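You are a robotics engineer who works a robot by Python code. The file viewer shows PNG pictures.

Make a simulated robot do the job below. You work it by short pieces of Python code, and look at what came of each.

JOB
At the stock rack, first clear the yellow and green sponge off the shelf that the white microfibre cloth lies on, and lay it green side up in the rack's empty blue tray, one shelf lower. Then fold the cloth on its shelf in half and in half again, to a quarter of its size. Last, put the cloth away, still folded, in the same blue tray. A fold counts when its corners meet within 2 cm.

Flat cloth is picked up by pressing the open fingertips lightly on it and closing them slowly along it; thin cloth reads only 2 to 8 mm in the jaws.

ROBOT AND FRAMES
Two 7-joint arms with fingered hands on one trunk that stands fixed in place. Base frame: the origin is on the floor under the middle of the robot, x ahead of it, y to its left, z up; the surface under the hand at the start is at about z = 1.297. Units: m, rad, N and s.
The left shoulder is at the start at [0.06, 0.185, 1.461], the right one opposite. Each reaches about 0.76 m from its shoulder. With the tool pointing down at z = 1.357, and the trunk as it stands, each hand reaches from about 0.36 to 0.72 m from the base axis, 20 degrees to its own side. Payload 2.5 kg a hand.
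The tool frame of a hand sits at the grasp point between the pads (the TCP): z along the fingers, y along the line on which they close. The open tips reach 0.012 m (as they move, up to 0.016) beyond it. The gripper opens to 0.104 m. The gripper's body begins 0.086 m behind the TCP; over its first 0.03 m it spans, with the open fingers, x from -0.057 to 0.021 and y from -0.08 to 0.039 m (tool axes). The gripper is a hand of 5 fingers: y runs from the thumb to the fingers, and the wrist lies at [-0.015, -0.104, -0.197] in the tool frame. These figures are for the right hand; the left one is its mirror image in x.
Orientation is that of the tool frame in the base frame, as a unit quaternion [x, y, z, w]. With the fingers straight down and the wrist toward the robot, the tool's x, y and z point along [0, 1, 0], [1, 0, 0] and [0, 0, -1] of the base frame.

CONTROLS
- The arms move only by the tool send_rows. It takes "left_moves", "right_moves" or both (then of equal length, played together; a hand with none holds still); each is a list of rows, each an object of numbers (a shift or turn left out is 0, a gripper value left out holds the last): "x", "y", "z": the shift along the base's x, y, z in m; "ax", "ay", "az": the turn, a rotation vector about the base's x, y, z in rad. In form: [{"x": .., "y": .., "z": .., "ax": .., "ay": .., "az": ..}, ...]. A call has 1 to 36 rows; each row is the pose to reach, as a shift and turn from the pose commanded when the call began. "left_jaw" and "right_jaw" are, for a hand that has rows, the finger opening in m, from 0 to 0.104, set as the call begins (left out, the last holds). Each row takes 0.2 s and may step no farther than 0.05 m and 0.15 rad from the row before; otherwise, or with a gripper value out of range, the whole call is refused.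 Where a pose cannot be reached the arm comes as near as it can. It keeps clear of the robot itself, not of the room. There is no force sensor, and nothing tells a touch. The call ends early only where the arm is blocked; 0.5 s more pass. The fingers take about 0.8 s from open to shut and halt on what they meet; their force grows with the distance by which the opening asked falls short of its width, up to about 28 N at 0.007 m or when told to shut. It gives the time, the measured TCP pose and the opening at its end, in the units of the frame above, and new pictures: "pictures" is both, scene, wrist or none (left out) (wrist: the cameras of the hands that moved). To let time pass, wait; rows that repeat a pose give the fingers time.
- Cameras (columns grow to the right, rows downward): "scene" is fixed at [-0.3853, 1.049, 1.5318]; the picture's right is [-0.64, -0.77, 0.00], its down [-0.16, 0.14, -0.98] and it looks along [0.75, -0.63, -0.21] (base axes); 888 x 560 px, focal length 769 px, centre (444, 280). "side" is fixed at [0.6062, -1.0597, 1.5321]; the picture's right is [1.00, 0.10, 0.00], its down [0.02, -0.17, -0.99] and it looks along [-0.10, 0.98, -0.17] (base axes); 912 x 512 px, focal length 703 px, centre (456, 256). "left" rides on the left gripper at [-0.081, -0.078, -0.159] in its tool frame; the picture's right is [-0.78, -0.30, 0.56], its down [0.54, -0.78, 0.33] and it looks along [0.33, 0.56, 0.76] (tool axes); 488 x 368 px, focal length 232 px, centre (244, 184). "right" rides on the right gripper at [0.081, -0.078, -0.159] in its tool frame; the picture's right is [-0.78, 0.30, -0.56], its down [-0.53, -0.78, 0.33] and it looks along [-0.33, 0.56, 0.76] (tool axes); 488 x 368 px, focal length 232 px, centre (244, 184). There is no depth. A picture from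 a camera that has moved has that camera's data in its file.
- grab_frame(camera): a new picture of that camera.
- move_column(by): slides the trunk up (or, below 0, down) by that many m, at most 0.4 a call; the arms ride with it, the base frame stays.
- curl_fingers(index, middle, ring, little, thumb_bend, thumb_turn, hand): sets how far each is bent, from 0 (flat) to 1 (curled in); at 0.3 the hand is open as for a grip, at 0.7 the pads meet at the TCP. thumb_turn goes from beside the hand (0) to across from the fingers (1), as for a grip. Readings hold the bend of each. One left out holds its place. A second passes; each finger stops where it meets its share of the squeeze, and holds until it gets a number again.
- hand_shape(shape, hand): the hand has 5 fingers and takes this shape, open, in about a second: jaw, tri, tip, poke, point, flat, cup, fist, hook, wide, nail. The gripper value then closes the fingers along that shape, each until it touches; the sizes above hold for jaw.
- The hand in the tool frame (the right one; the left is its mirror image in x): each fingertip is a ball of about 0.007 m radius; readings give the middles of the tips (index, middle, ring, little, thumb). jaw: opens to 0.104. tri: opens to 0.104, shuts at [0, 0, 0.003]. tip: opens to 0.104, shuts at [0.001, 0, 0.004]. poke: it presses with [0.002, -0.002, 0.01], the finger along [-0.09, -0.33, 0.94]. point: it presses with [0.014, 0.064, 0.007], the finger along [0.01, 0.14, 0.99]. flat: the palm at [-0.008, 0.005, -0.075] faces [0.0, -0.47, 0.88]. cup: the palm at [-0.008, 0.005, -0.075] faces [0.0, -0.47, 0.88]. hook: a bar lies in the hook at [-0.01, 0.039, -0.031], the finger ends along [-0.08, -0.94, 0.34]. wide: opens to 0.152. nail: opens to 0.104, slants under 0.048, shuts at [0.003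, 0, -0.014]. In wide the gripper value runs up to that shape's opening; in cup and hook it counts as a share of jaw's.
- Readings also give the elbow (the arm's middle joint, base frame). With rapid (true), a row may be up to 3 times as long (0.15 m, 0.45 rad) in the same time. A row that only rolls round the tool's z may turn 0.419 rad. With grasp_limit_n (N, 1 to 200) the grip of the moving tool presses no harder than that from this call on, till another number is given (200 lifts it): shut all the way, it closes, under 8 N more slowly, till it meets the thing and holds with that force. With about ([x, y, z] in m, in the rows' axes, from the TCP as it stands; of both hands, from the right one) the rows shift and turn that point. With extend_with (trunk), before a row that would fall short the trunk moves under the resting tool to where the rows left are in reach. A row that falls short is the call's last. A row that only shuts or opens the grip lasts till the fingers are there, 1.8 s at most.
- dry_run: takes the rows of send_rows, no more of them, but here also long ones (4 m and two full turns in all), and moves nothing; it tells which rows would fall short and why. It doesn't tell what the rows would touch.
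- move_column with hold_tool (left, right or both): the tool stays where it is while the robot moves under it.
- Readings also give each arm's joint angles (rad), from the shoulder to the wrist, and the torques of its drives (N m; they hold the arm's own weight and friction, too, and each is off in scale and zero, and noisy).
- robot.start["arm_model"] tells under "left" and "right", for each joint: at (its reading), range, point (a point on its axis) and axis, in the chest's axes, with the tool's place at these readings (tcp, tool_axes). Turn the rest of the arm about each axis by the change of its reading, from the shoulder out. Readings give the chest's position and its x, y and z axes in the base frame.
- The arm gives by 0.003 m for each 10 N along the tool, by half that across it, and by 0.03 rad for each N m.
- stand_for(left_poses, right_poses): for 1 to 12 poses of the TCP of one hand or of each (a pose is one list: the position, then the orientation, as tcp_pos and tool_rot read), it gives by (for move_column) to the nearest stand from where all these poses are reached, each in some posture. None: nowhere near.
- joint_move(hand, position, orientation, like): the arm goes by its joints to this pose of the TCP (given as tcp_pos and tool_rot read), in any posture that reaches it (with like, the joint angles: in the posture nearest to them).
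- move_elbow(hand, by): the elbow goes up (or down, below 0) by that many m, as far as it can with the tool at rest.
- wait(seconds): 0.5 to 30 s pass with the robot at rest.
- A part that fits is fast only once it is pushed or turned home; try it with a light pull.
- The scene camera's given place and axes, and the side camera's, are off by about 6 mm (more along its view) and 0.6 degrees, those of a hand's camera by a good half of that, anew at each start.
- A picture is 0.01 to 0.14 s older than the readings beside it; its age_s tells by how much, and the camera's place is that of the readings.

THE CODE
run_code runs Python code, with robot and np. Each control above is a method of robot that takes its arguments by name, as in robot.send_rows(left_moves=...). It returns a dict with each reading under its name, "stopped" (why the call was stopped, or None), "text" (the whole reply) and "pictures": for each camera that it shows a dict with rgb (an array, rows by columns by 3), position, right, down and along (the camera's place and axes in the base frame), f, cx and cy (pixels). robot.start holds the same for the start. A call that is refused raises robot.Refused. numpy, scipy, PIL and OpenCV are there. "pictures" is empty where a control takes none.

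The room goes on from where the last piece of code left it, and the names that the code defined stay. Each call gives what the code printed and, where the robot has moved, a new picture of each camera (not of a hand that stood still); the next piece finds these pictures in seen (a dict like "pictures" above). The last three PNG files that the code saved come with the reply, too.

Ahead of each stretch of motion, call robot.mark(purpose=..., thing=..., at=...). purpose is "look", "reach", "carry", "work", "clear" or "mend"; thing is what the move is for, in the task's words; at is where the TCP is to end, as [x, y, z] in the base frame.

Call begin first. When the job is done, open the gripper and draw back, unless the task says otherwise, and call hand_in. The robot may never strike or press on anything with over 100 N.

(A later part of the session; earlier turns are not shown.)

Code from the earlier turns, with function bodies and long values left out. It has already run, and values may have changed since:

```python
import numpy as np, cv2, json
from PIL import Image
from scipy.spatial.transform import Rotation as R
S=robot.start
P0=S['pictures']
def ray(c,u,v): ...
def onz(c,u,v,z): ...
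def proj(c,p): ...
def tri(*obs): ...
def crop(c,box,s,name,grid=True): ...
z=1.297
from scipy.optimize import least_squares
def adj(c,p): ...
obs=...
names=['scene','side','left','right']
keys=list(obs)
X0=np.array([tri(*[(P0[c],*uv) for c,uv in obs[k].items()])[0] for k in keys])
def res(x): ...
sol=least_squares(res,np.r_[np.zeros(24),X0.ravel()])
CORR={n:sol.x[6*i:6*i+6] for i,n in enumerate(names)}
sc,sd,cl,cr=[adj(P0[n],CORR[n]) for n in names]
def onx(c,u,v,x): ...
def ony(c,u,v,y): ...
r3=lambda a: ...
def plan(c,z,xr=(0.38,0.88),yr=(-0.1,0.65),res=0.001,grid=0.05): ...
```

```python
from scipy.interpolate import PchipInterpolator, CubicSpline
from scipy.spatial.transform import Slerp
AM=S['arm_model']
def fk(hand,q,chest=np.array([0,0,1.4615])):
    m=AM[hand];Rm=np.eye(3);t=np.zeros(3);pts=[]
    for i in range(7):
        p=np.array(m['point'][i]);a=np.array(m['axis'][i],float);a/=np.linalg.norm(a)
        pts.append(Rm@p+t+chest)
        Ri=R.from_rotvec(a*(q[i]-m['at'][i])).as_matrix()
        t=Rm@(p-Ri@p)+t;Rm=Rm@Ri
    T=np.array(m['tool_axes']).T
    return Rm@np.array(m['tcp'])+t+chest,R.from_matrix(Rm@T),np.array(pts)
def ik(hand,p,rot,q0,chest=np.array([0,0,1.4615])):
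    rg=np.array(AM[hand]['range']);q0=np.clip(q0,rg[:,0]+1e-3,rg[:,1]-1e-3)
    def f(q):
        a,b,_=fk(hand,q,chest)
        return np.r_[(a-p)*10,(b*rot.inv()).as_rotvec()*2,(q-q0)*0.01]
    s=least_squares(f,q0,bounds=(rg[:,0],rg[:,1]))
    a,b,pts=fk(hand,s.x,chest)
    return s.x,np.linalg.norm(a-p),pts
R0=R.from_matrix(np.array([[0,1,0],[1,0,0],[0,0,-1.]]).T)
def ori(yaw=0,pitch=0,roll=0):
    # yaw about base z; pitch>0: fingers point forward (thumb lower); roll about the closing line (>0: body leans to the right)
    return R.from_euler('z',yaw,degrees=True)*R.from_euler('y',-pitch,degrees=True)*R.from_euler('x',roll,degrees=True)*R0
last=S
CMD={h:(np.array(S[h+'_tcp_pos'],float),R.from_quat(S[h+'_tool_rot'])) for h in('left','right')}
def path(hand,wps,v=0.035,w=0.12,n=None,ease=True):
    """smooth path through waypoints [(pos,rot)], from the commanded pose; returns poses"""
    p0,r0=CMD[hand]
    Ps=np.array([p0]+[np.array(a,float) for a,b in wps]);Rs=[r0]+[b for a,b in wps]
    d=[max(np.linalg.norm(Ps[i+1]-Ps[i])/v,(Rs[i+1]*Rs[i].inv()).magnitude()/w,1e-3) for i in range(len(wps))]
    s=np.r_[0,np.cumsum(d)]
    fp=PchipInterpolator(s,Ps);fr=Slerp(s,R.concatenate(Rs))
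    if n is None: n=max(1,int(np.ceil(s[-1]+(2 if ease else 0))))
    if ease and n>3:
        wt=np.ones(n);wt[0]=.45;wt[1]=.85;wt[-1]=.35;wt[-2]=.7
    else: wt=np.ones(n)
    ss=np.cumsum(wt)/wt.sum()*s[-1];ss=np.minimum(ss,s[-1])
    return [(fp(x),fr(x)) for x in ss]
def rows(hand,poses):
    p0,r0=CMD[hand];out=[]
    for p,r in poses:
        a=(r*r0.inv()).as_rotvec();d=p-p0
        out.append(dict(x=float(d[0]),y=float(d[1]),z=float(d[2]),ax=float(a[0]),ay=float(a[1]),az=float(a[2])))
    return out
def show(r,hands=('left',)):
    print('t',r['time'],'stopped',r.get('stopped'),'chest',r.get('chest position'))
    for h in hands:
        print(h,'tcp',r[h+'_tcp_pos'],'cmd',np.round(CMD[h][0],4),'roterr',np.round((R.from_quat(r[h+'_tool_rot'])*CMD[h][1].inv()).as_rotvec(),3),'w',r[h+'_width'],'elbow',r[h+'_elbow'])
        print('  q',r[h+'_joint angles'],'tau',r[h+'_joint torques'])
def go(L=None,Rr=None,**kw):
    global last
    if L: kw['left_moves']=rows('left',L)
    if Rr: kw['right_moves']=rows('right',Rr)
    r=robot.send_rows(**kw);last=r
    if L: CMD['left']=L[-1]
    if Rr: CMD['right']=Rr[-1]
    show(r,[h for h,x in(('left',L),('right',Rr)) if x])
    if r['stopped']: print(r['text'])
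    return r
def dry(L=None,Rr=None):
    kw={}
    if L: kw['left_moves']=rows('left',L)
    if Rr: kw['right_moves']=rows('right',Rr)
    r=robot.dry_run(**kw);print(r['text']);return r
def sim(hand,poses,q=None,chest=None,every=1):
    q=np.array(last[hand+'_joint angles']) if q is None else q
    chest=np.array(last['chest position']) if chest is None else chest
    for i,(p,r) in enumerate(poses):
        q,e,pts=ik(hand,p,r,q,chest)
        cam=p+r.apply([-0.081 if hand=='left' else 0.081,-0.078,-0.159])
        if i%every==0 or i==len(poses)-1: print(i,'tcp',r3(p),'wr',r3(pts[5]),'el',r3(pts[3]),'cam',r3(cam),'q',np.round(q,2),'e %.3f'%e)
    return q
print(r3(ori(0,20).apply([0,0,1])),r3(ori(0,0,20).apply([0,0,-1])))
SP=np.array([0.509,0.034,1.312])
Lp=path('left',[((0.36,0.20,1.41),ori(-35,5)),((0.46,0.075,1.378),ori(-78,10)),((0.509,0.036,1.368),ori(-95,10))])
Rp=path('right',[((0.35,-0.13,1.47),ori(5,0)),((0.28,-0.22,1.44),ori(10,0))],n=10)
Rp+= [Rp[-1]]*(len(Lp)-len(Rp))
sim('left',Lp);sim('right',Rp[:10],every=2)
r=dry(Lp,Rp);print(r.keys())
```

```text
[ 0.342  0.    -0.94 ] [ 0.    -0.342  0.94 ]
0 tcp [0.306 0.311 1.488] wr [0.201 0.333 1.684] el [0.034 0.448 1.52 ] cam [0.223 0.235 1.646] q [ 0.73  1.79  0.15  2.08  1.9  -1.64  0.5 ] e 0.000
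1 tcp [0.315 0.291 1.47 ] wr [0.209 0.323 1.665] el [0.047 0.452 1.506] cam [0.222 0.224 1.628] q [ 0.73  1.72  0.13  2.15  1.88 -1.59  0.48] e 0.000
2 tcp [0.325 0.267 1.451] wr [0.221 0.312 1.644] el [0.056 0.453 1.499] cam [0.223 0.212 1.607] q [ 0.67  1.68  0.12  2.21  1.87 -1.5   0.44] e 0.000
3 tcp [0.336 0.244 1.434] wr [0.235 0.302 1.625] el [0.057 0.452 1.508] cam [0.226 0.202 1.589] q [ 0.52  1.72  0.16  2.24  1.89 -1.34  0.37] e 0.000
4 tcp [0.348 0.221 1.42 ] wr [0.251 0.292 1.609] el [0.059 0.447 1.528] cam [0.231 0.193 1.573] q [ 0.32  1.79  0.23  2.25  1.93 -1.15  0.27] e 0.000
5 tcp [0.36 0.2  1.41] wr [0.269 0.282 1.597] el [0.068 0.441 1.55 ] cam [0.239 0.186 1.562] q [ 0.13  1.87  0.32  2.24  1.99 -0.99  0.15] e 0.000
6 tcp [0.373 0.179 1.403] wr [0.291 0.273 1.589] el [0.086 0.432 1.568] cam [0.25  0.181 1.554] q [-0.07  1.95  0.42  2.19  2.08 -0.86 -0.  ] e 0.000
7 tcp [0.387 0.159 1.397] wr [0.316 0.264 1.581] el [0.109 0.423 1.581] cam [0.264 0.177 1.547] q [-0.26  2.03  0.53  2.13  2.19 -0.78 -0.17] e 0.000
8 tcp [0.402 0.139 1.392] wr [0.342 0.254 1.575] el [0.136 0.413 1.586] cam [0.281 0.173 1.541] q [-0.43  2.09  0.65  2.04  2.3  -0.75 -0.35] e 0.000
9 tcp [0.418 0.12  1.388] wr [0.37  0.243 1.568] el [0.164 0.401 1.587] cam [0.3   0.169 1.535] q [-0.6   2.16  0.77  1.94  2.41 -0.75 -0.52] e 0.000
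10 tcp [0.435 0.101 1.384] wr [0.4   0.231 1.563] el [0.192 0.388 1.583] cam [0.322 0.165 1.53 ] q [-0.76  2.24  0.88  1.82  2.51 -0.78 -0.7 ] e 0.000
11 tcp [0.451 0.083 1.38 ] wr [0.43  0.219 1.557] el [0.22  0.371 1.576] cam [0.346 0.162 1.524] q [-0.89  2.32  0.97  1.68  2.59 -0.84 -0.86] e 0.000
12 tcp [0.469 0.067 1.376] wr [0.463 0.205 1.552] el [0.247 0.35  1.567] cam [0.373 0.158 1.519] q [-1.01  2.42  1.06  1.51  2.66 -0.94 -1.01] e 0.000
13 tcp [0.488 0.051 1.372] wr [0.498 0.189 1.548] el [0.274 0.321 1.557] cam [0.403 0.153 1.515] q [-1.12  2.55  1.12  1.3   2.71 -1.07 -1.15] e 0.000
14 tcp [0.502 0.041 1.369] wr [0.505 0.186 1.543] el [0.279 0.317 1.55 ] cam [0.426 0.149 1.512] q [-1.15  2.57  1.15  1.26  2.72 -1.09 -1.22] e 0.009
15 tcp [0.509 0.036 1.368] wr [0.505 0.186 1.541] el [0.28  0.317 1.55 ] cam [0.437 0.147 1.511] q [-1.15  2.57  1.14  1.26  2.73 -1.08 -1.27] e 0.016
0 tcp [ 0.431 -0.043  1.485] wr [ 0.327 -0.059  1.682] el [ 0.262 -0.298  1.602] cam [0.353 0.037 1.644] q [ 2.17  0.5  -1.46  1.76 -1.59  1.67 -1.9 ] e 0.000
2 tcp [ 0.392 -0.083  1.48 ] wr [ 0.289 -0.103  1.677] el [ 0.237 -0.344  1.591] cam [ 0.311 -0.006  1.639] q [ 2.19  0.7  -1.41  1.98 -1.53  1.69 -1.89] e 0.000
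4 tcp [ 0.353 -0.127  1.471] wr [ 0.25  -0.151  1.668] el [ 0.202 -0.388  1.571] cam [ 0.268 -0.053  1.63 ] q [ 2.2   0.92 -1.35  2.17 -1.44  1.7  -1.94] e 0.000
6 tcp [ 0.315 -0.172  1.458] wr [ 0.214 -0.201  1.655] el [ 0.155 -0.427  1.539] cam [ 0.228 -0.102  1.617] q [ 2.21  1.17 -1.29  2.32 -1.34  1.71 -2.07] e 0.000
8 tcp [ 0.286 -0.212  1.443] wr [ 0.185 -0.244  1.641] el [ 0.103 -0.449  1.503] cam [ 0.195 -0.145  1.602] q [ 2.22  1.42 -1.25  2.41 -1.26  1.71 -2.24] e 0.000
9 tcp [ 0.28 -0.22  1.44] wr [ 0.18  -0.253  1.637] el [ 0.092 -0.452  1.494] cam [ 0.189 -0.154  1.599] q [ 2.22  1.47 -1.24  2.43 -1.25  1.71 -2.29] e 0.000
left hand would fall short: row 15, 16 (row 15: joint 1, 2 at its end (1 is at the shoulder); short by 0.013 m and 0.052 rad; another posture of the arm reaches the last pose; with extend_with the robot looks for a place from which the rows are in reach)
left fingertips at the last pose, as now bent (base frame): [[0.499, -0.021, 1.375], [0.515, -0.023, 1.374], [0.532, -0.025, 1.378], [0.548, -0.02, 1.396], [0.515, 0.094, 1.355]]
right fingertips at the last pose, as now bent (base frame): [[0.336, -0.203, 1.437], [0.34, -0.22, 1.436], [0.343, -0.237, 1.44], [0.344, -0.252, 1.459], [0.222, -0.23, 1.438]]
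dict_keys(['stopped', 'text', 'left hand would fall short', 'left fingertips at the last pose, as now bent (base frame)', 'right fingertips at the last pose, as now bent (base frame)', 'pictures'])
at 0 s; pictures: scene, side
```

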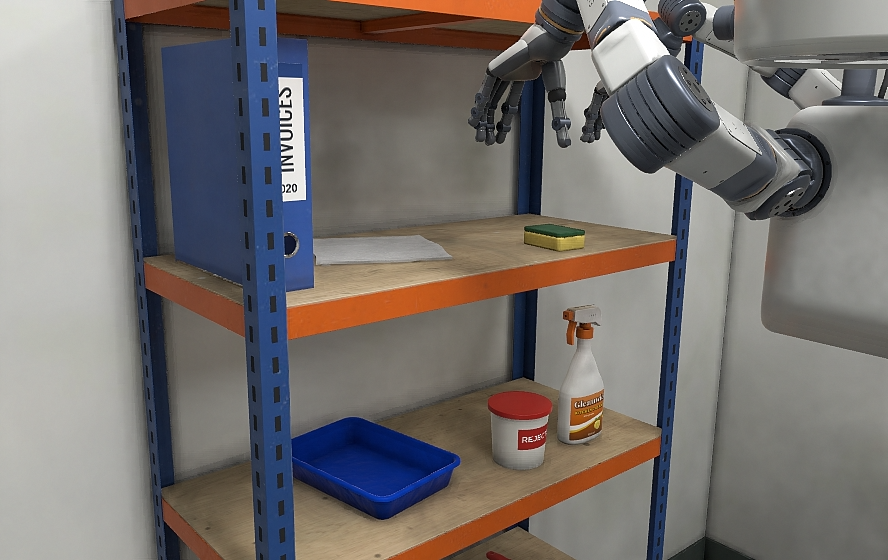

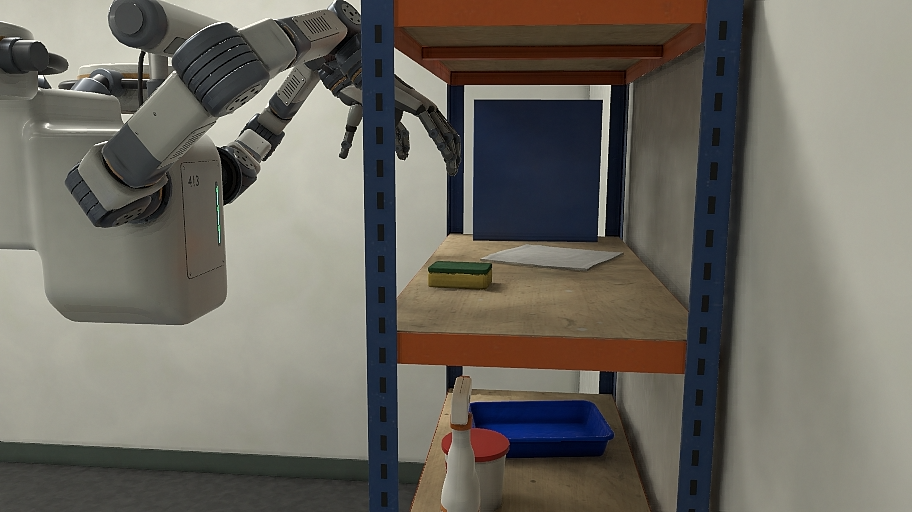

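```python
for w0,w1 in [(((0.34,0.28,1.40),ori(0,12)),((0.41,0.15,1.38),ori(-40,12))),
              (((0.34,0.27,1.41),ori(0,20,10)),((0.42,0.14,1.38),ori(-45,15,5))),
              (((0.35,0.28,1.41),ori(0,5,20)),((0.42,0.14,1.38),ori(-45,10,10)))]:
    Lp=path('left',[w0,w1,((0.509,0.036,1.368),ori(-95,10))])
    sim('left',Lp,every=2);print()
```

```text
0 tcp [0.307 0.318 1.481] wr [0.197 0.334 1.675] el [0.03  0.449 1.512] cam [0.225 0.238 1.637] q [ 0.89  1.78 -0.02  2.12  1.85 -1.64  0.53] e 0.000
2 tcp [0.327 0.297 1.419] wr [0.196 0.312 1.6  ] el [-0.016  0.438  1.518] cam [0.228 0.216 1.566] q [ 1.12  1.96 -0.52  2.39  1.72 -1.2   0.63] e 0.000
4 tcp [0.349 0.266 1.395] wr [0.208 0.294 1.567] el [0.003 0.445 1.51 ] cam [0.233 0.195 1.535] q [ 1.09  1.89 -0.6   2.47  1.54 -1.06  0.7 ] e 0.000
6 tcp [0.371 0.223 1.388] wr [0.24  0.282 1.559] el [0.062 0.455 1.48 ] cam [0.242 0.18  1.527] q [ 1.05  1.64 -0.58  2.41  1.52 -1.11  0.57] e 0.000
8 tcp [0.394 0.177 1.383] wr [0.279 0.264 1.554] el [0.128 0.446 1.444] cam [0.258 0.164 1.522] q [ 1.09  1.36 -0.62  2.31  1.49 -1.2   0.42] e 0.000
10 tcp [0.416 0.141 1.379] wr [0.323 0.25  1.55 ] el [0.178 0.425 1.423] cam [0.282 0.157 1.518] q [ 1.13  1.14 -0.68  2.16  1.53 -1.23  0.19] e 0.000
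12 tcp [0.439 0.11  1.375] wr [0.373 0.235 1.548] el [0.221 0.397 1.411] cam [0.312 0.155 1.515] q [ 1.18  0.95 -0.73  1.96  1.6  -1.28 -0.07] e 0.000
14 tcp [0.462 0.081 1.372] wr [0.426 0.217 1.546] el [0.258 0.361 1.407] cam [0.348 0.152 1.513] q [ 1.23  0.76 -0.77  1.72  1.68 -1.36 -0.35] e 0.000
16 tcp [0.485 0.057 1.369] wr [0.48  0.196 1.544] el [0.291 0.319 1.414] cam [0.39  0.15  1.511] q [ 1.31  0.57 -0.81  1.42  1.75 -1.47 -0.64] e 0.000
18 tcp [0.505 0.039 1.368] wr [0.526 0.176 1.544] el [0.314 0.275 1.431] cam [0.429 0.148 1.511] q [ 1.4   0.4  -0.84  1.09  1.79 -1.6  -0.91] e 0.000
19 tcp [0.509 0.036 1.368] wr [0.536 0.171 1.544] el [0.318 0.265 1.436] cam [0.437 0.147 1.511] q [ 1.42  0.36 -0.85  1.01  1.79 -1.63 -0.97] e 0.000

0 tcp [0.307 0.316 1.482] wr [0.194 0.326 1.675] el [0.033 0.45  1.51 ] cam [0.222 0.231 1.636] q [ 0.87  1.76  0.03  2.14  1.83 -1.65  0.56] e 0.000
2 tcp [0.328 0.288 1.427] wr [0.18  0.279 1.595] el [-0.008  0.441  1.516] cam [0.218 0.188 1.553] q [ 1.11  1.92 -0.42  2.51  1.56 -1.26  0.77] e 0.000
4 tcp [0.35  0.254 1.403] wr [0.207 0.265 1.574] el [0.044 0.453 1.496] cam [0.219 0.161 1.513] q [ 0.96  1.72 -0.36  2.51  1.38 -1.28  0.79] e 0.014
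6 tcp [0.373 0.217 1.393] wr [0.224 0.257 1.554] el [0.075 0.455 1.473] cam [0.228 0.156 1.508] q [ 0.88  1.58 -0.37  2.51  1.32 -1.19  0.68] e 0.004
8 tcp [0.395 0.178 1.386] wr [0.257 0.251 1.546] el [0.126 0.446 1.434] cam [0.244 0.153 1.506] q [ 0.92  1.34 -0.44  2.42  1.33 -1.22  0.47] e 0.000
10 tcp [0.417 0.144 1.381] wr [0.305 0.246 1.544] el [0.173 0.425 1.408] cam [0.269 0.154 1.506] q [ 0.99  1.13 -0.52  2.25  1.41 -1.24  0.21] e 0.000
12 tcp [0.44  0.113 1.376] wr [0.358 0.237 1.544] el [0.216 0.396 1.395] cam [0.301 0.155 1.506] q [ 1.07  0.94 -0.6   2.03  1.51 -1.3  -0.07] e 0.000
14 tcp [0.463 0.085 1.372] wr [0.416 0.221 1.544] el [0.255 0.36  1.392] cam [0.34  0.155 1.507] q [ 1.15  0.75 -0.67  1.77  1.6  -1.39 -0.35] e 0.000
16 tcp [0.486 0.06  1.369] wr [0.475 0.199 1.544] el [0.29  0.316 1.402] cam [0.386 0.153 1.508] q [ 1.25  0.55 -0.72  1.45  1.68 -1.51 -0.64] e 0.000
18 tcp [0.505 0.04  1.368] wr [0.526 0.176 1.544] el [0.314 0.27  1.423] cam [0.428 0.148 1.51 ] q [ 1.37  0.37 -0.76  1.1   1.72 -1.64 -0.91] e 0.000
19 tcp [0.509 0.036 1.368] wr [0.536 0.171 1.544] el [0.319 0.259 1.43 ] cam [0.437 0.147 1.511] q [ 1.39  0.33 -0.77  1.01  1.73 -1.66 -0.97] e 0.000

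0 tcp [0.31  0.317 1.482] wr [0.203 0.323 1.678] el [0.031 0.446 1.525] cam [0.23  0.229 1.636] q [ 0.72  1.81  0.14  2.12  1.85 -1.63  0.54] e 0.000
2 tcp [0.338 0.293 1.425] wr [0.222 0.259 1.612] el [0.038 0.437 1.558] cam [0.252 0.176 1.553] q [ 0.42  1.93  0.2   2.38  1.59 -1.4   0.76] e 0.000
4 tcp [0.362 0.261 1.402] wr [0.236 0.229 1.584] el [0.06  0.421 1.594] cam [0.259 0.146 1.52 ] q [ 0.14  2.05  0.33  2.45  1.47 -1.2   0.86] e 0.000
6 tcp [0.382 0.221 1.392] wr [0.252 0.227 1.574] el [0.078 0.421 1.593] cam [0.256 0.138 1.515] q [ 0.    2.05  0.39  2.41  1.47 -1.    0.74] e 0.000
8 tcp [0.4   0.179 1.385] wr [0.275 0.224 1.565] el [0.101 0.415 1.598] cam [0.259 0.133 1.511] q [-0.17  2.09  0.48  2.35  1.53 -0.78  0.58] e 0.000
10 tcp [0.419 0.142 1.38 ] wr [0.307 0.223 1.556] el [0.129 0.409 1.596] cam [0.271 0.135 1.507] q [-0.36  2.12  0.58  2.24  1.69 -0.6   0.29] e 0.000
12 tcp [0.44  0.111 1.376] wr [0.357 0.218 1.554] el [0.172 0.399 1.585] cam [0.3   0.14  1.508] q [-0.65  2.18  0.81  2.03  2.03 -0.6  -0.19] e 0.000
14 tcp [0.462 0.083 1.372] wr [0.413 0.208 1.551] el [0.217 0.379 1.566] cam [0.338 0.144 1.509] q [-0.93  2.28  1.05  1.78  2.31 -0.74 -0.61] e 0.000
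16 tcp [0.485 0.058 1.369] wr [0.473 0.192 1.548] el [0.261 0.345 1.548] cam [0.384 0.147 1.51 ] q [-1.13  2.44  1.22  1.46  2.5  -0.96 -0.95] e 0.000
18 tcp [0.505 0.039 1.368] wr [0.504 0.185 1.543] el [0.279 0.317 1.55 ] cam [0.428 0.147 1.511] q [-1.15  2.57  1.15  1.26  2.71 -1.07 -1.23] e 0.011
19 tcp [0.509 0.036 1.368] wr [0.505 0.186 1.541] el [0.28  0.317 1.55 ] cam [0.437 0.147 1.511] q [-1.15  2.57  1.14  1.26  2.73 -1.08 -1.27] e 0.016
at 0 s; pictures: none, as the robot has not moved
```

```python
Lp=path('left',[((0.34,0.28,1.405),ori(0,12)),((0.41,0.15,1.382),ori(-40,12)),((0.507,0.035,1.366),ori(-95,8))])
Rp=path('right',[((0.35,-0.13,1.475),ori(5,0)),((0.29,-0.24,1.45),ori(10,0))],n=11)
Rp+= [Rp[-1]]*(len(Lp)-len(Rp))
r=dry(Lp,Rp)
if 'would fall short' not in r['text']:
    robot.mark(purpose='reach',thing='yellow and green sponge',at=[0.508,0.034,1.312])
    r=go(Lp,Rp)
```

```text
every row is in reach
left fingertips at the last pose, as now bent (base frame): [[0.497, -0.022, 1.371], [0.513, -0.024, 1.37], [0.53, -0.026, 1.374], [0.546, -0.022, 1.392], [0.513, 0.093, 1.356]]
right fingertips at the last pose, as now bent (base frame): [[0.346, -0.223, 1.447], [0.35, -0.24, 1.446], [0.353, -0.257, 1.45], [0.354, -0.272, 1.469], [0.232, -0.25, 1.448]]
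t 4.4 stopped None chest [0.0002, -0.0002, 1.4619]
left tcp [0.5059, 0.0351, 1.3655] cmd [0.507 0.035 1.366] roterr [-0.003 -0.002  0.003] w 0.1036 elbow [0.3183, 0.2631, 1.4354]
  q [1.417, 0.346, -0.84, 1.031, 1.758, -1.639, -0.953] tau [12.38, -0.13, 3.51, 1.68, 0.61, 0.34, 0.04]
right tcp [0.2906, -0.2396, 1.4497] cmd [ 0.29 -0.24  1.45] roterr [ 0.006  0.    -0.003] w 0.1035 elbow [0.0861, -0.4519, 1.4896]
  q [2.149, 1.497, -1.176, 2.342, -1.269, 1.73, -2.393] tau [3.3, -3.28, 2.08, -2.1, -0.58, -0.71, -0.03]
at 4 s; pictures: scene, right, left, side
```

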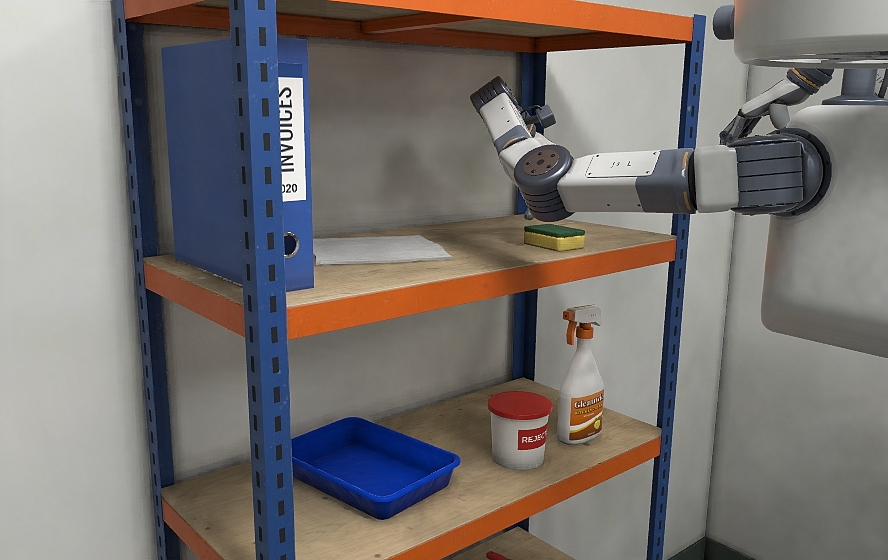

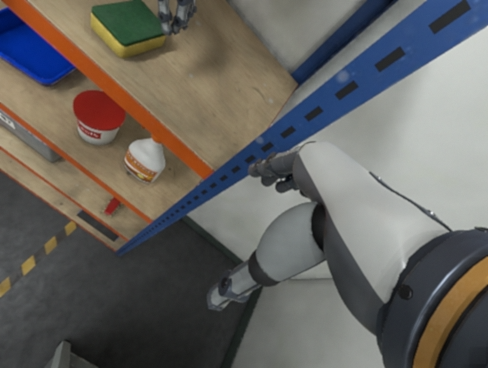

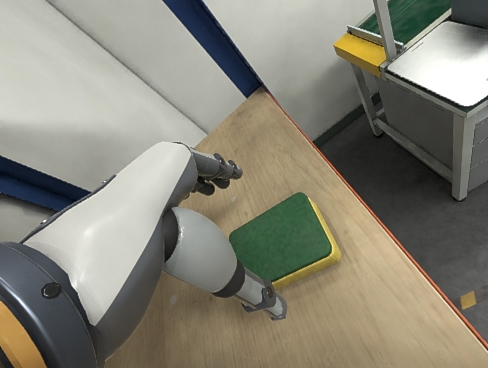

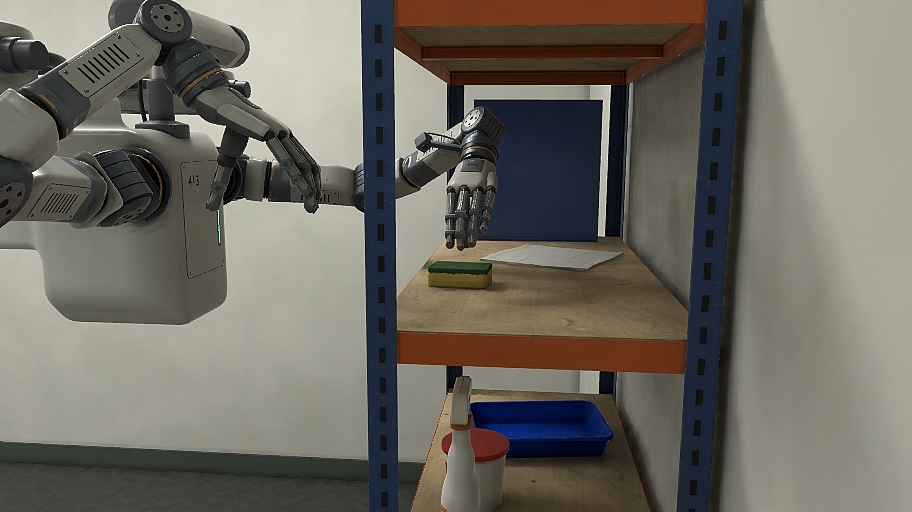

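```python
def cam(name,pics=None):
    pics=seen if pics is None else pics
    c=pics[name]
    if name in('scene','side'): return adj(c,CORR[name])
    # hand camera: correction is fixed in the camera's own frame
    B0=np.array([P0[name][k] for k in('right','down','along')]).T
    B1=np.array([c[k] for k in('right','down','along')]).T
    M=B1@B0.T
    return adj(c,np.r_[M@CORR[name][:3],M@CORR[name][3:]])
P1=dict(seen)
Image.fromarray(np.hstack([plan(cam('left'),1.327,xr=(0.4,0.62),yr=(-0.07,0.15),res=0.0004),plan(cam('right'),1.327,xr=(0.4,0.62),yr=(-0.07,0.15),res=0.0004)])).save('a.png')
Image.fromarray(plan(cam('right'),0.945,xr=(0.35,0.85),yr=(-0.1,0.6))).save('b.png')
sav=dict(CMD)
CMD['left']=(np.array([0.507,0.034,1.321]),ori(-95,7))
Lp=path('left',[((0.50,0.04,1.36),ori(-92,7)),((0.41,0.13,1.37),ori(-55,7)),((0.335,0.25,1.34),ori(-15,7))])
q=sim('left',Lp,every=2)
ch=np.array([0,0,1.4615-0.37]);CMD['left']=(np.array([0.335,0.25,1.34-0.37]),ori(-15,7))
Lp=path('left',[((0.45,0.30,1.0),ori(0,12)),((0.62,0.345,0.99),ori(8,17)),((0.70,0.356,0.97),ori(8,18)),((0.705,0.356,0.925),ori(8,17))])
q=sim('left',Lp,q,ch,every=2)
CMD.update(sav)
```

```text
0 tcp [0.505 0.036 1.339] wr [0.529 0.162 1.522] el [0.314 0.269 1.42 ] cam [0.431 0.138 1.487] q [ 1.36  0.37 -0.86  1.1   1.73 -1.59 -0.94] e 0.000
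2 tcp [0.489 0.05  1.364] wr [0.493 0.178 1.547] el [0.301 0.3   1.419] cam [0.4   0.14  1.512] q [ 1.34  0.49 -0.82  1.33  1.72 -1.55 -0.69] e 0.000
4 tcp [0.457 0.08  1.368] wr [0.433 0.206 1.551] el [0.268 0.35  1.408] cam [0.35  0.148 1.516] q [ 1.25  0.71 -0.77  1.68  1.67 -1.46 -0.38] e 0.000
6 tcp [0.421 0.117 1.37 ] wr [0.37  0.235 1.553] el [0.223 0.395 1.41 ] cam [0.303 0.16  1.518] q [ 1.17  0.94 -0.7   1.97  1.64 -1.39 -0.11] e 0.000
8 tcp [0.394 0.152 1.369] wr [0.318 0.255 1.552] el [0.172 0.428 1.422] cam [0.268 0.167 1.517] q [ 1.09  1.17 -0.63  2.18  1.61 -1.32  0.12] e 0.000
10 tcp [0.369 0.189 1.361] wr [0.272 0.273 1.544] el [0.105 0.452 1.453] cam [0.243 0.177 1.509] q [ 1.01  1.46 -0.6   2.34  1.6  -1.17  0.3 ] e 0.000
12 tcp [0.346 0.228 1.348] wr [0.233 0.289 1.531] el [0.031 0.452 1.498] cam [0.226 0.189 1.496] q [ 1.    1.78 -0.7   2.47  1.57 -0.96  0.46] e 0.000
14 tcp [0.335 0.25  1.34 ] wr [0.216 0.298 1.523] el [-0.     0.443  1.516] cam [0.221 0.197 1.488] q [ 1.02  1.92 -0.78  2.51  1.53 -0.88  0.53] e 0.000
0 tcp [0.348 0.256 0.975] wr [0.225 0.301 1.157] el [0.009 0.446 1.14 ] cam [0.233 0.2   1.122] q [ 1.01  1.88 -0.75  2.47  1.5  -0.92  0.56] e 0.000
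2 tcp [0.401 0.281 0.993] wr [0.266 0.311 1.17 ] el [0.057 0.455 1.112] cam [0.288 0.212 1.136] q [ 1.    1.67 -0.67  2.3   1.37 -1.09  0.64] e 0.000
4 tcp [0.46  0.303 1.   ] wr [0.316 0.317 1.17 ] el [0.111 0.451 1.079] cam [0.351 0.221 1.139] q [ 1.04  1.43 -0.68  2.1   1.17 -1.23  0.67] e 0.000
6 tcp [0.522 0.322 0.998] wr [0.372 0.328 1.164] el [0.159 0.435 1.058] cam [0.413 0.234 1.133] q [ 1.1   1.23 -0.73  1.85  1.04 -1.24  0.58] e 0.000
8 tcp [0.586 0.338 0.993] wr [0.43  0.336 1.154] el [0.204 0.41  1.047] cam [0.476 0.244 1.125] q [ 1.18  1.03 -0.78  1.56  0.91 -1.19  0.5 ] e 0.000
10 tcp [0.654 0.35  0.986] wr [0.494 0.343 1.143] el [0.252 0.371 1.05 ] cam [0.544 0.253 1.114] q [ 1.29  0.81 -0.83  1.16  0.85 -1.06  0.35] e 0.000
12 tcp [0.702 0.356 0.963] wr [0.542 0.349 1.119] el [0.289 0.327 1.061] cam [0.592 0.259 1.091] q [ 1.38  0.61 -0.84  0.73  0.86 -0.89  0.15] e 0.000
14 tcp [0.705 0.356 0.925] wr [0.547 0.349 1.083] el [0.29  0.321 1.048] cam [0.596 0.259 1.054] q [ 1.33  0.58 -0.85  0.67  0.87 -0.81  0.13] e 0.000
at 4 s; pictures: a.png, b.png
```

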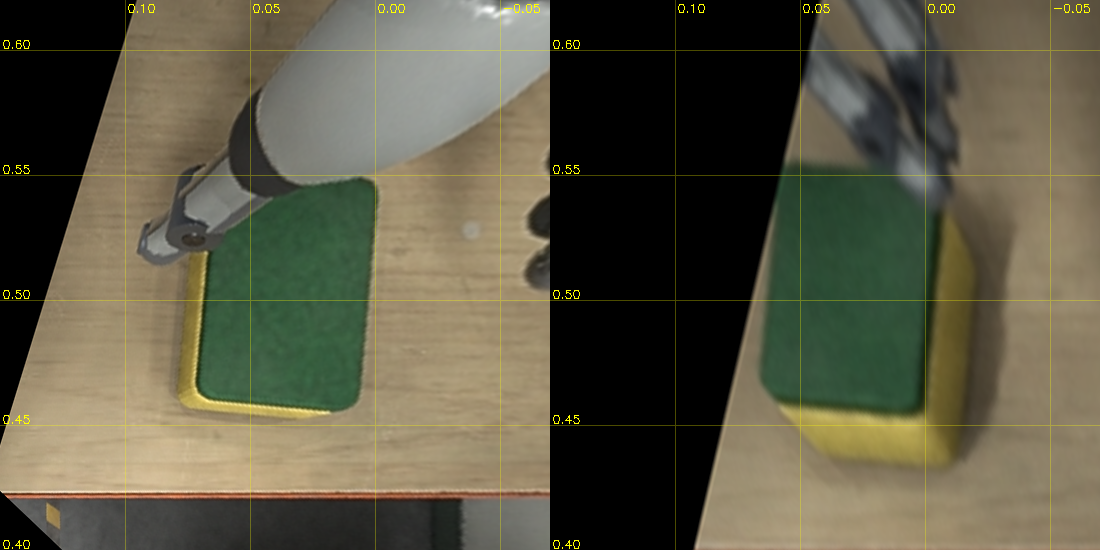

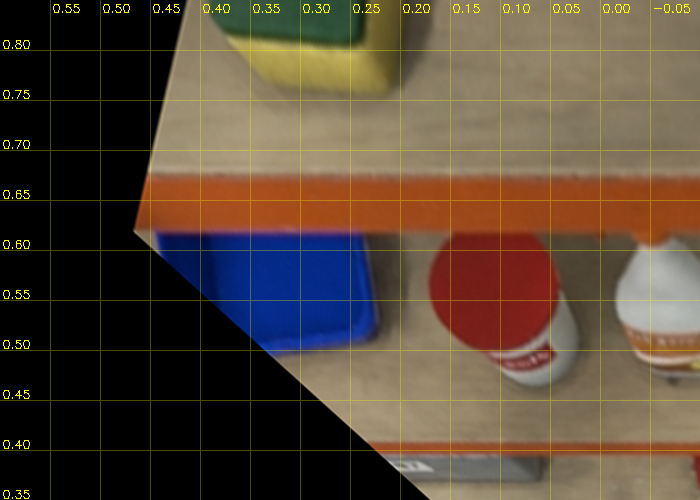

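```python
robot.mark(purpose='reach',thing='yellow and green sponge',at=[0.504,0.035,1.320])
r=go(path('left',[((0.504,0.035,1.320),ori(-95,6))],v=0.018,n=4),left_jaw=0.092)
r=go([CMD['left']],left_jaw=0.0,grasp_limit_n=8)
print(r['left_fingertips'],r['left_bend'])
```

```text
t 5.7 stopped None chest [0.0006, 0.0006, 1.462]
left tcp [0.5045, 0.036, 1.32] cmd [0.504 0.035 1.32 ] roterr [-0.001 -0.002  0.001] w 0.0918 elbow [0.3118, 0.2687, 1.4142]
  q [1.33, 0.379, -0.895, 1.103, 1.731, -1.567, -0.979] tau [11.14, 0.72, 4.24, 1.86, 0.74, 0.29, 0.06]
t 7.4 stopped None chest [0.0004, 0.0006, 1.462]
left tcp [0.504, 0.0363, 1.3205] cmd [0.504 0.035 1.32 ] roterr [-0.001 -0.002  0.001] w 0.0535 elbow [0.3116, 0.272, 1.4127]
  q [1.33, 0.38, -0.894, 1.103, 1.733, -1.567, -0.977] tau [11.54, 0.2, 3.83, 1.56, 0.54, 0.33, 0.03]
[[-0.0056, 0.0312, 0.0043], [0.0117, 0.0311, 0.0032], [0.0265, 0.0308, 0.0004], [0.0425, 0.028, -0.0117], [-0.0005, -0.0383, 0.0027]] [0.51, 0.51, 0.52, 0.56, 0.47, 1.0]
at 8 s; pictures: scene, left, side
```

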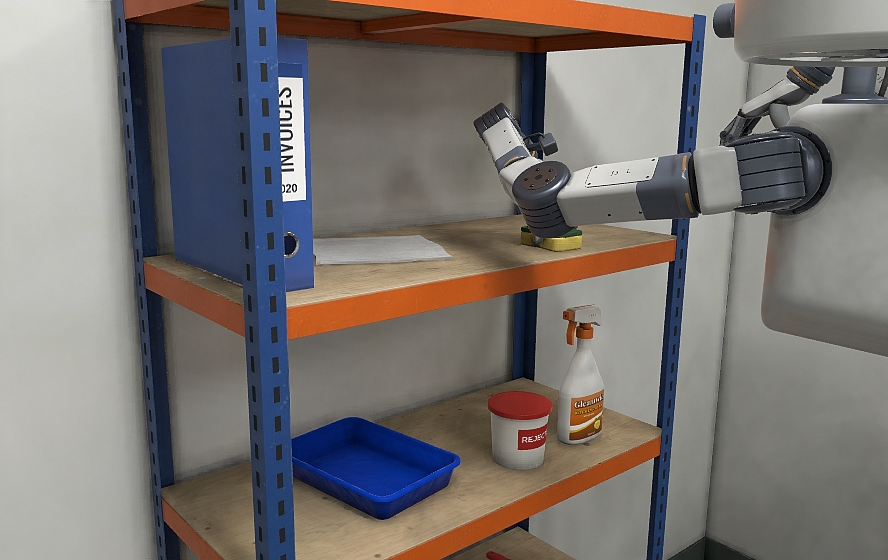

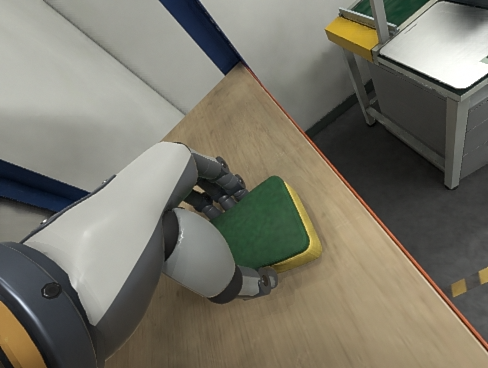

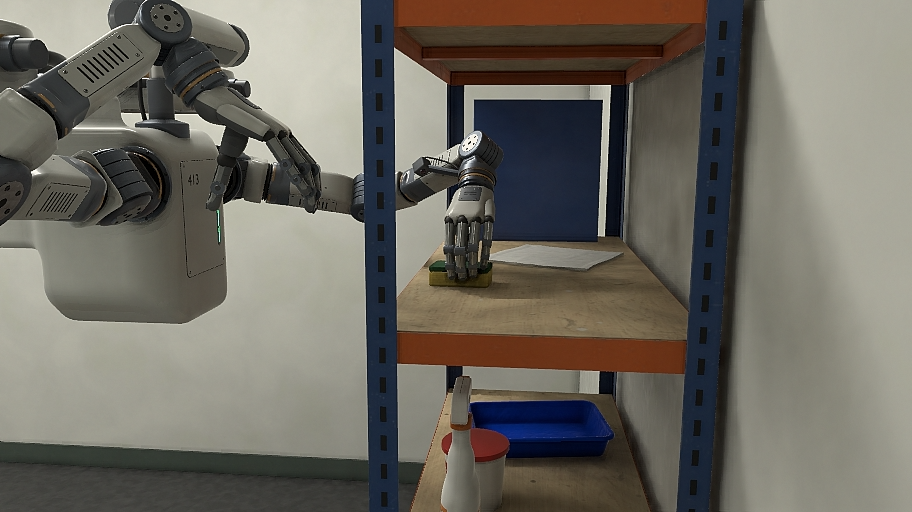

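```python
robot.mark(purpose='carry',thing='yellow and green sponge',at=[0.705,0.356,0.925])
Lp=path('left',[((0.497,0.042,1.362),ori(-92,6)),((0.41,0.14,1.378),ori(-55,6)),((0.335,0.28,1.37),ori(-10,4))])
r=dry(Lp)
if 'would fall short' not in r['text']: r=go(Lp)
print(r['left_fingertips'])
```

```text
every row is in reach
left fingertips at the last pose, as now bent (base frame): [[0.355, 0.271, 1.367], [0.357, 0.288, 1.366], [0.359, 0.305, 1.371], [0.356, 0.32, 1.383], [0.292, 0.287, 1.364]]
t 12.2 stopped None chest [-0.0006, -0.0003, 1.461]
left tcp [0.3362, 0.28, 1.3707] cmd [0.335 0.28  1.37 ] roterr [0.001 0.002 0.002] w 0.0079 elbow [0.0042, 0.4466, 1.5064]
  q [1.124, 1.881, -0.717, 2.398, 1.663, -1.108, 0.485] tau [2.97, 2.87, 4.04, -1.83, -0.31, 0.56, 0.04]
[[-0.0068, 0.0025, 0.0042], [0.0109, 0.0011, 0.005], [0.0279, 0.0013, 0.0012], [0.0417, 0.0023, -0.0112], [-0.0026, -0.037, 0.0027]]
at 12 s; pictures: scene, left, side
```

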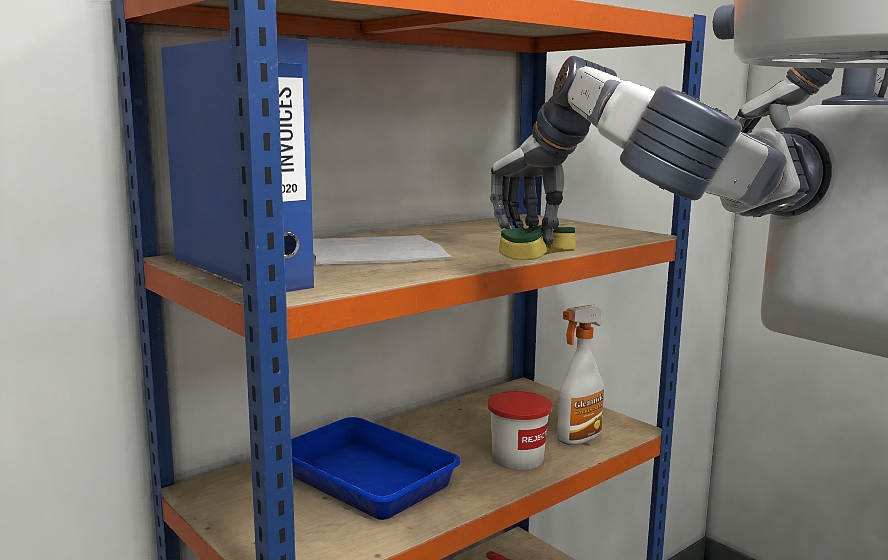

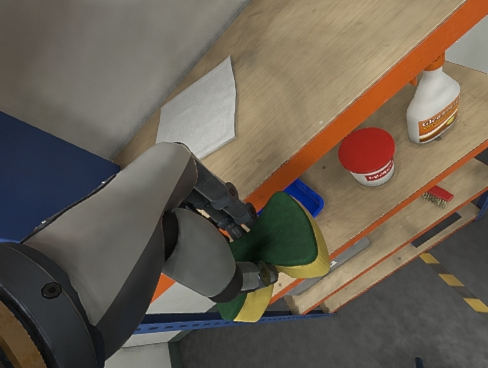

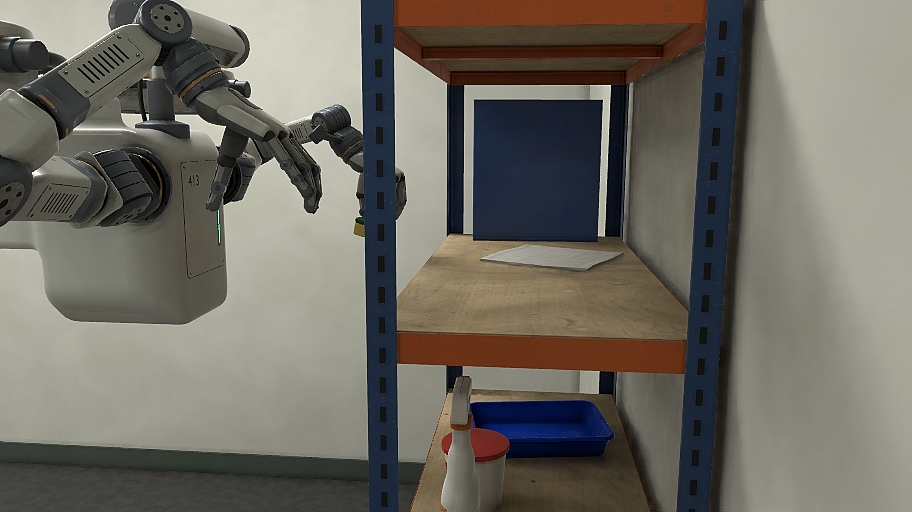

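```python
P2=dict(seen)
def column(by,**kw):
    global last
    z0=last['chest position'][2]
    r=robot.move_column(by=by,**kw);last=r
    dz=r['chest position'][2]-z0
    if abs(dz-by)<0.003: dz=by
    ht=kw.get('hold_tool')
    for h in('left','right'):
        if ht not in (h,'both'): CMD[h]=(CMD[h][0]+[0,0,dz],CMD[h][1])
    show(r,('left','right'));return r
r=column(-0.365)
print(r['left_fingertips'])
Lp=path('left',[((0.46,0.31,1.005),ori(0,10)),((0.62,0.345,1.0),ori(8,15)),((0.69,0.355,0.985),ori(8,17))],v=0.04)
r=dry(Lp)
if 'would fall short' not in r['text']: r=go(Lp)
print(r['left_fingertips'])
```

```text
t 17.0 stopped None chest [0.0003, 0.0007, 1.095]
left tcp [0.3351, 0.281, 1.0059] cmd [0.335 0.28  1.005] roterr [ 0.001  0.002 -0.001] w 0.0079 elbow [0.0049, 0.4443, 1.1407]
  q [1.094, 1.888, -0.681, 2.391, 1.681, -1.105, 0.478] tau [2.65, 2.97, 3.68, -1.64, -0.46, 0.69, 0.05]
right tcp [0.2896, -0.2381, 1.0852] cmd [ 0.29  -0.24   1.085] roterr [ 0.004 -0.001 -0.003] w 0.1035 elbow [0.0898, -0.4531, 1.1251]
  q [2.262, 1.491, -1.286, 2.334, -1.262, 1.728, -2.393] tau [3.06, -3.94, 2.29, -1.86, -0.71, -0.77, -0.01]
[[-0.0068, 0.0025, 0.0042], [0.0109, 0.0011, 0.005], [0.0279, 0.0013, 0.0012], [0.0417, 0.0023, -0.0112], [-0.0026, -0.037, 0.0027]]
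every row is in reach
left fingertips at the last pose, as now bent (base frame): [[0.694, 0.349, 0.982], [0.691, 0.367, 0.98], [0.689, 0.383, 0.984], [0.683, 0.396, 0.997], [0.656, 0.348, 0.971]]
t 19.9 stopped None chest [0.0007, 0.0001, 1.0937]
left tcp [0.6905, 0.3546, 0.9843] cmd [0.69  0.355 0.985] roterr [ 0.    -0.001  0.002] w 0.0079 elbow [0.2816, 0.3347, 1.0632]
  q [1.384, 0.642, -0.81, 0.826, 0.834, -0.986, 0.185] tau [12.02, 1.7, 2.8, 2.69, -0.27, 0.94, 0.03]
[[-0.0068, 0.0025, 0.0042], [0.0109, 0.0011, 0.005], [0.0279, 0.0013, 0.0012], [0.0417, 0.0023, -0.0112], [-0.0026, -0.037, 0.0027]]
at 20 s; pictures: scene, right, left, side
```

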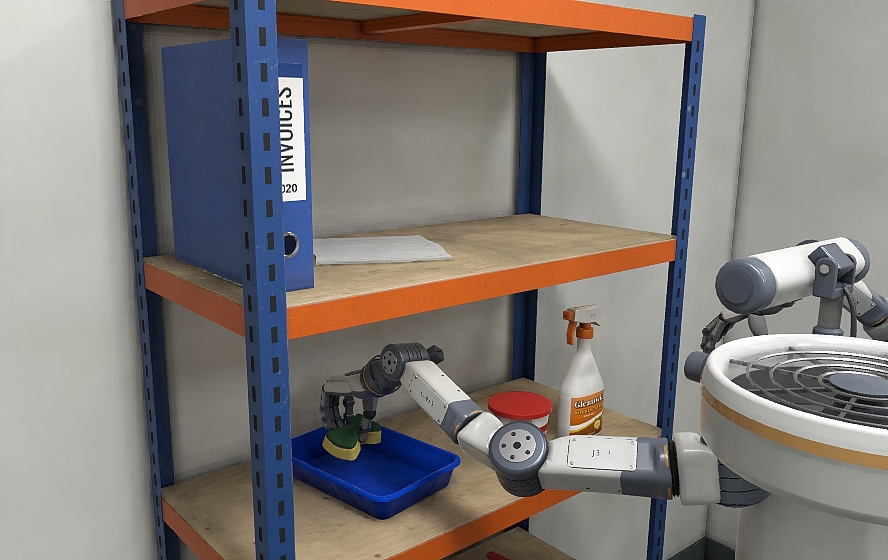

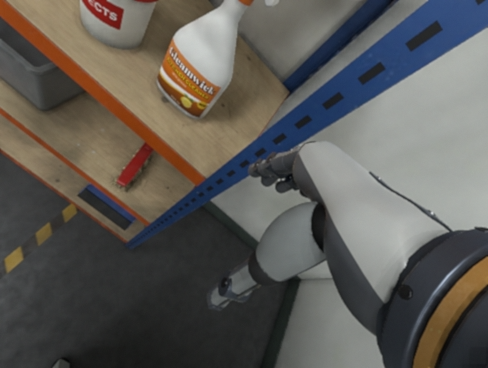

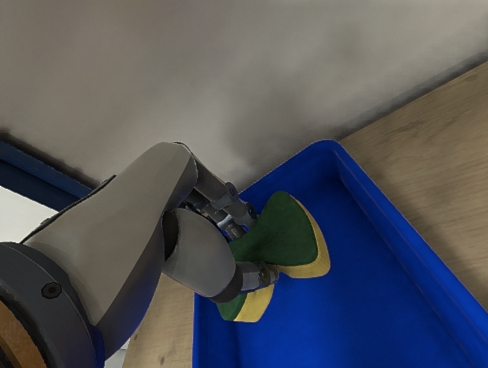

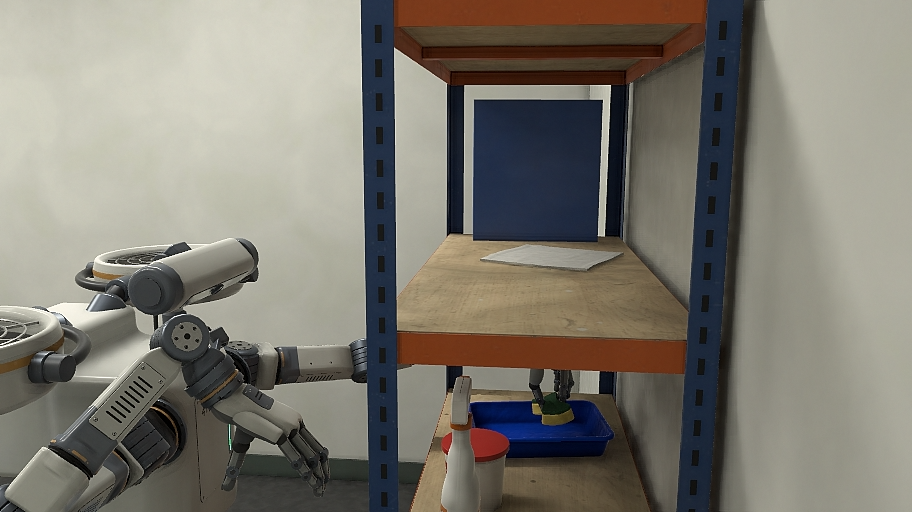

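```python
P3=dict(seen)
def gam(im,g=0.6): return (255*(im/255.)**g).astype(np.uint8)
c=dict(seen['left']);c['rgb']=gam(c['rgb']);crop(c,(170,120,488,368),3,'a.png')
c=dict(seen['scene']);c['rgb']=gam(c['rgb']);crop(c,(280,380,470,530),5,'b.png')
c=dict(seen['side']);c['rgb']=gam(c['rgb']);crop(c,(460,360,630,470),6,'c.png')
```

```text
at 20 s; pictures: a.png, b.png, c.png
```

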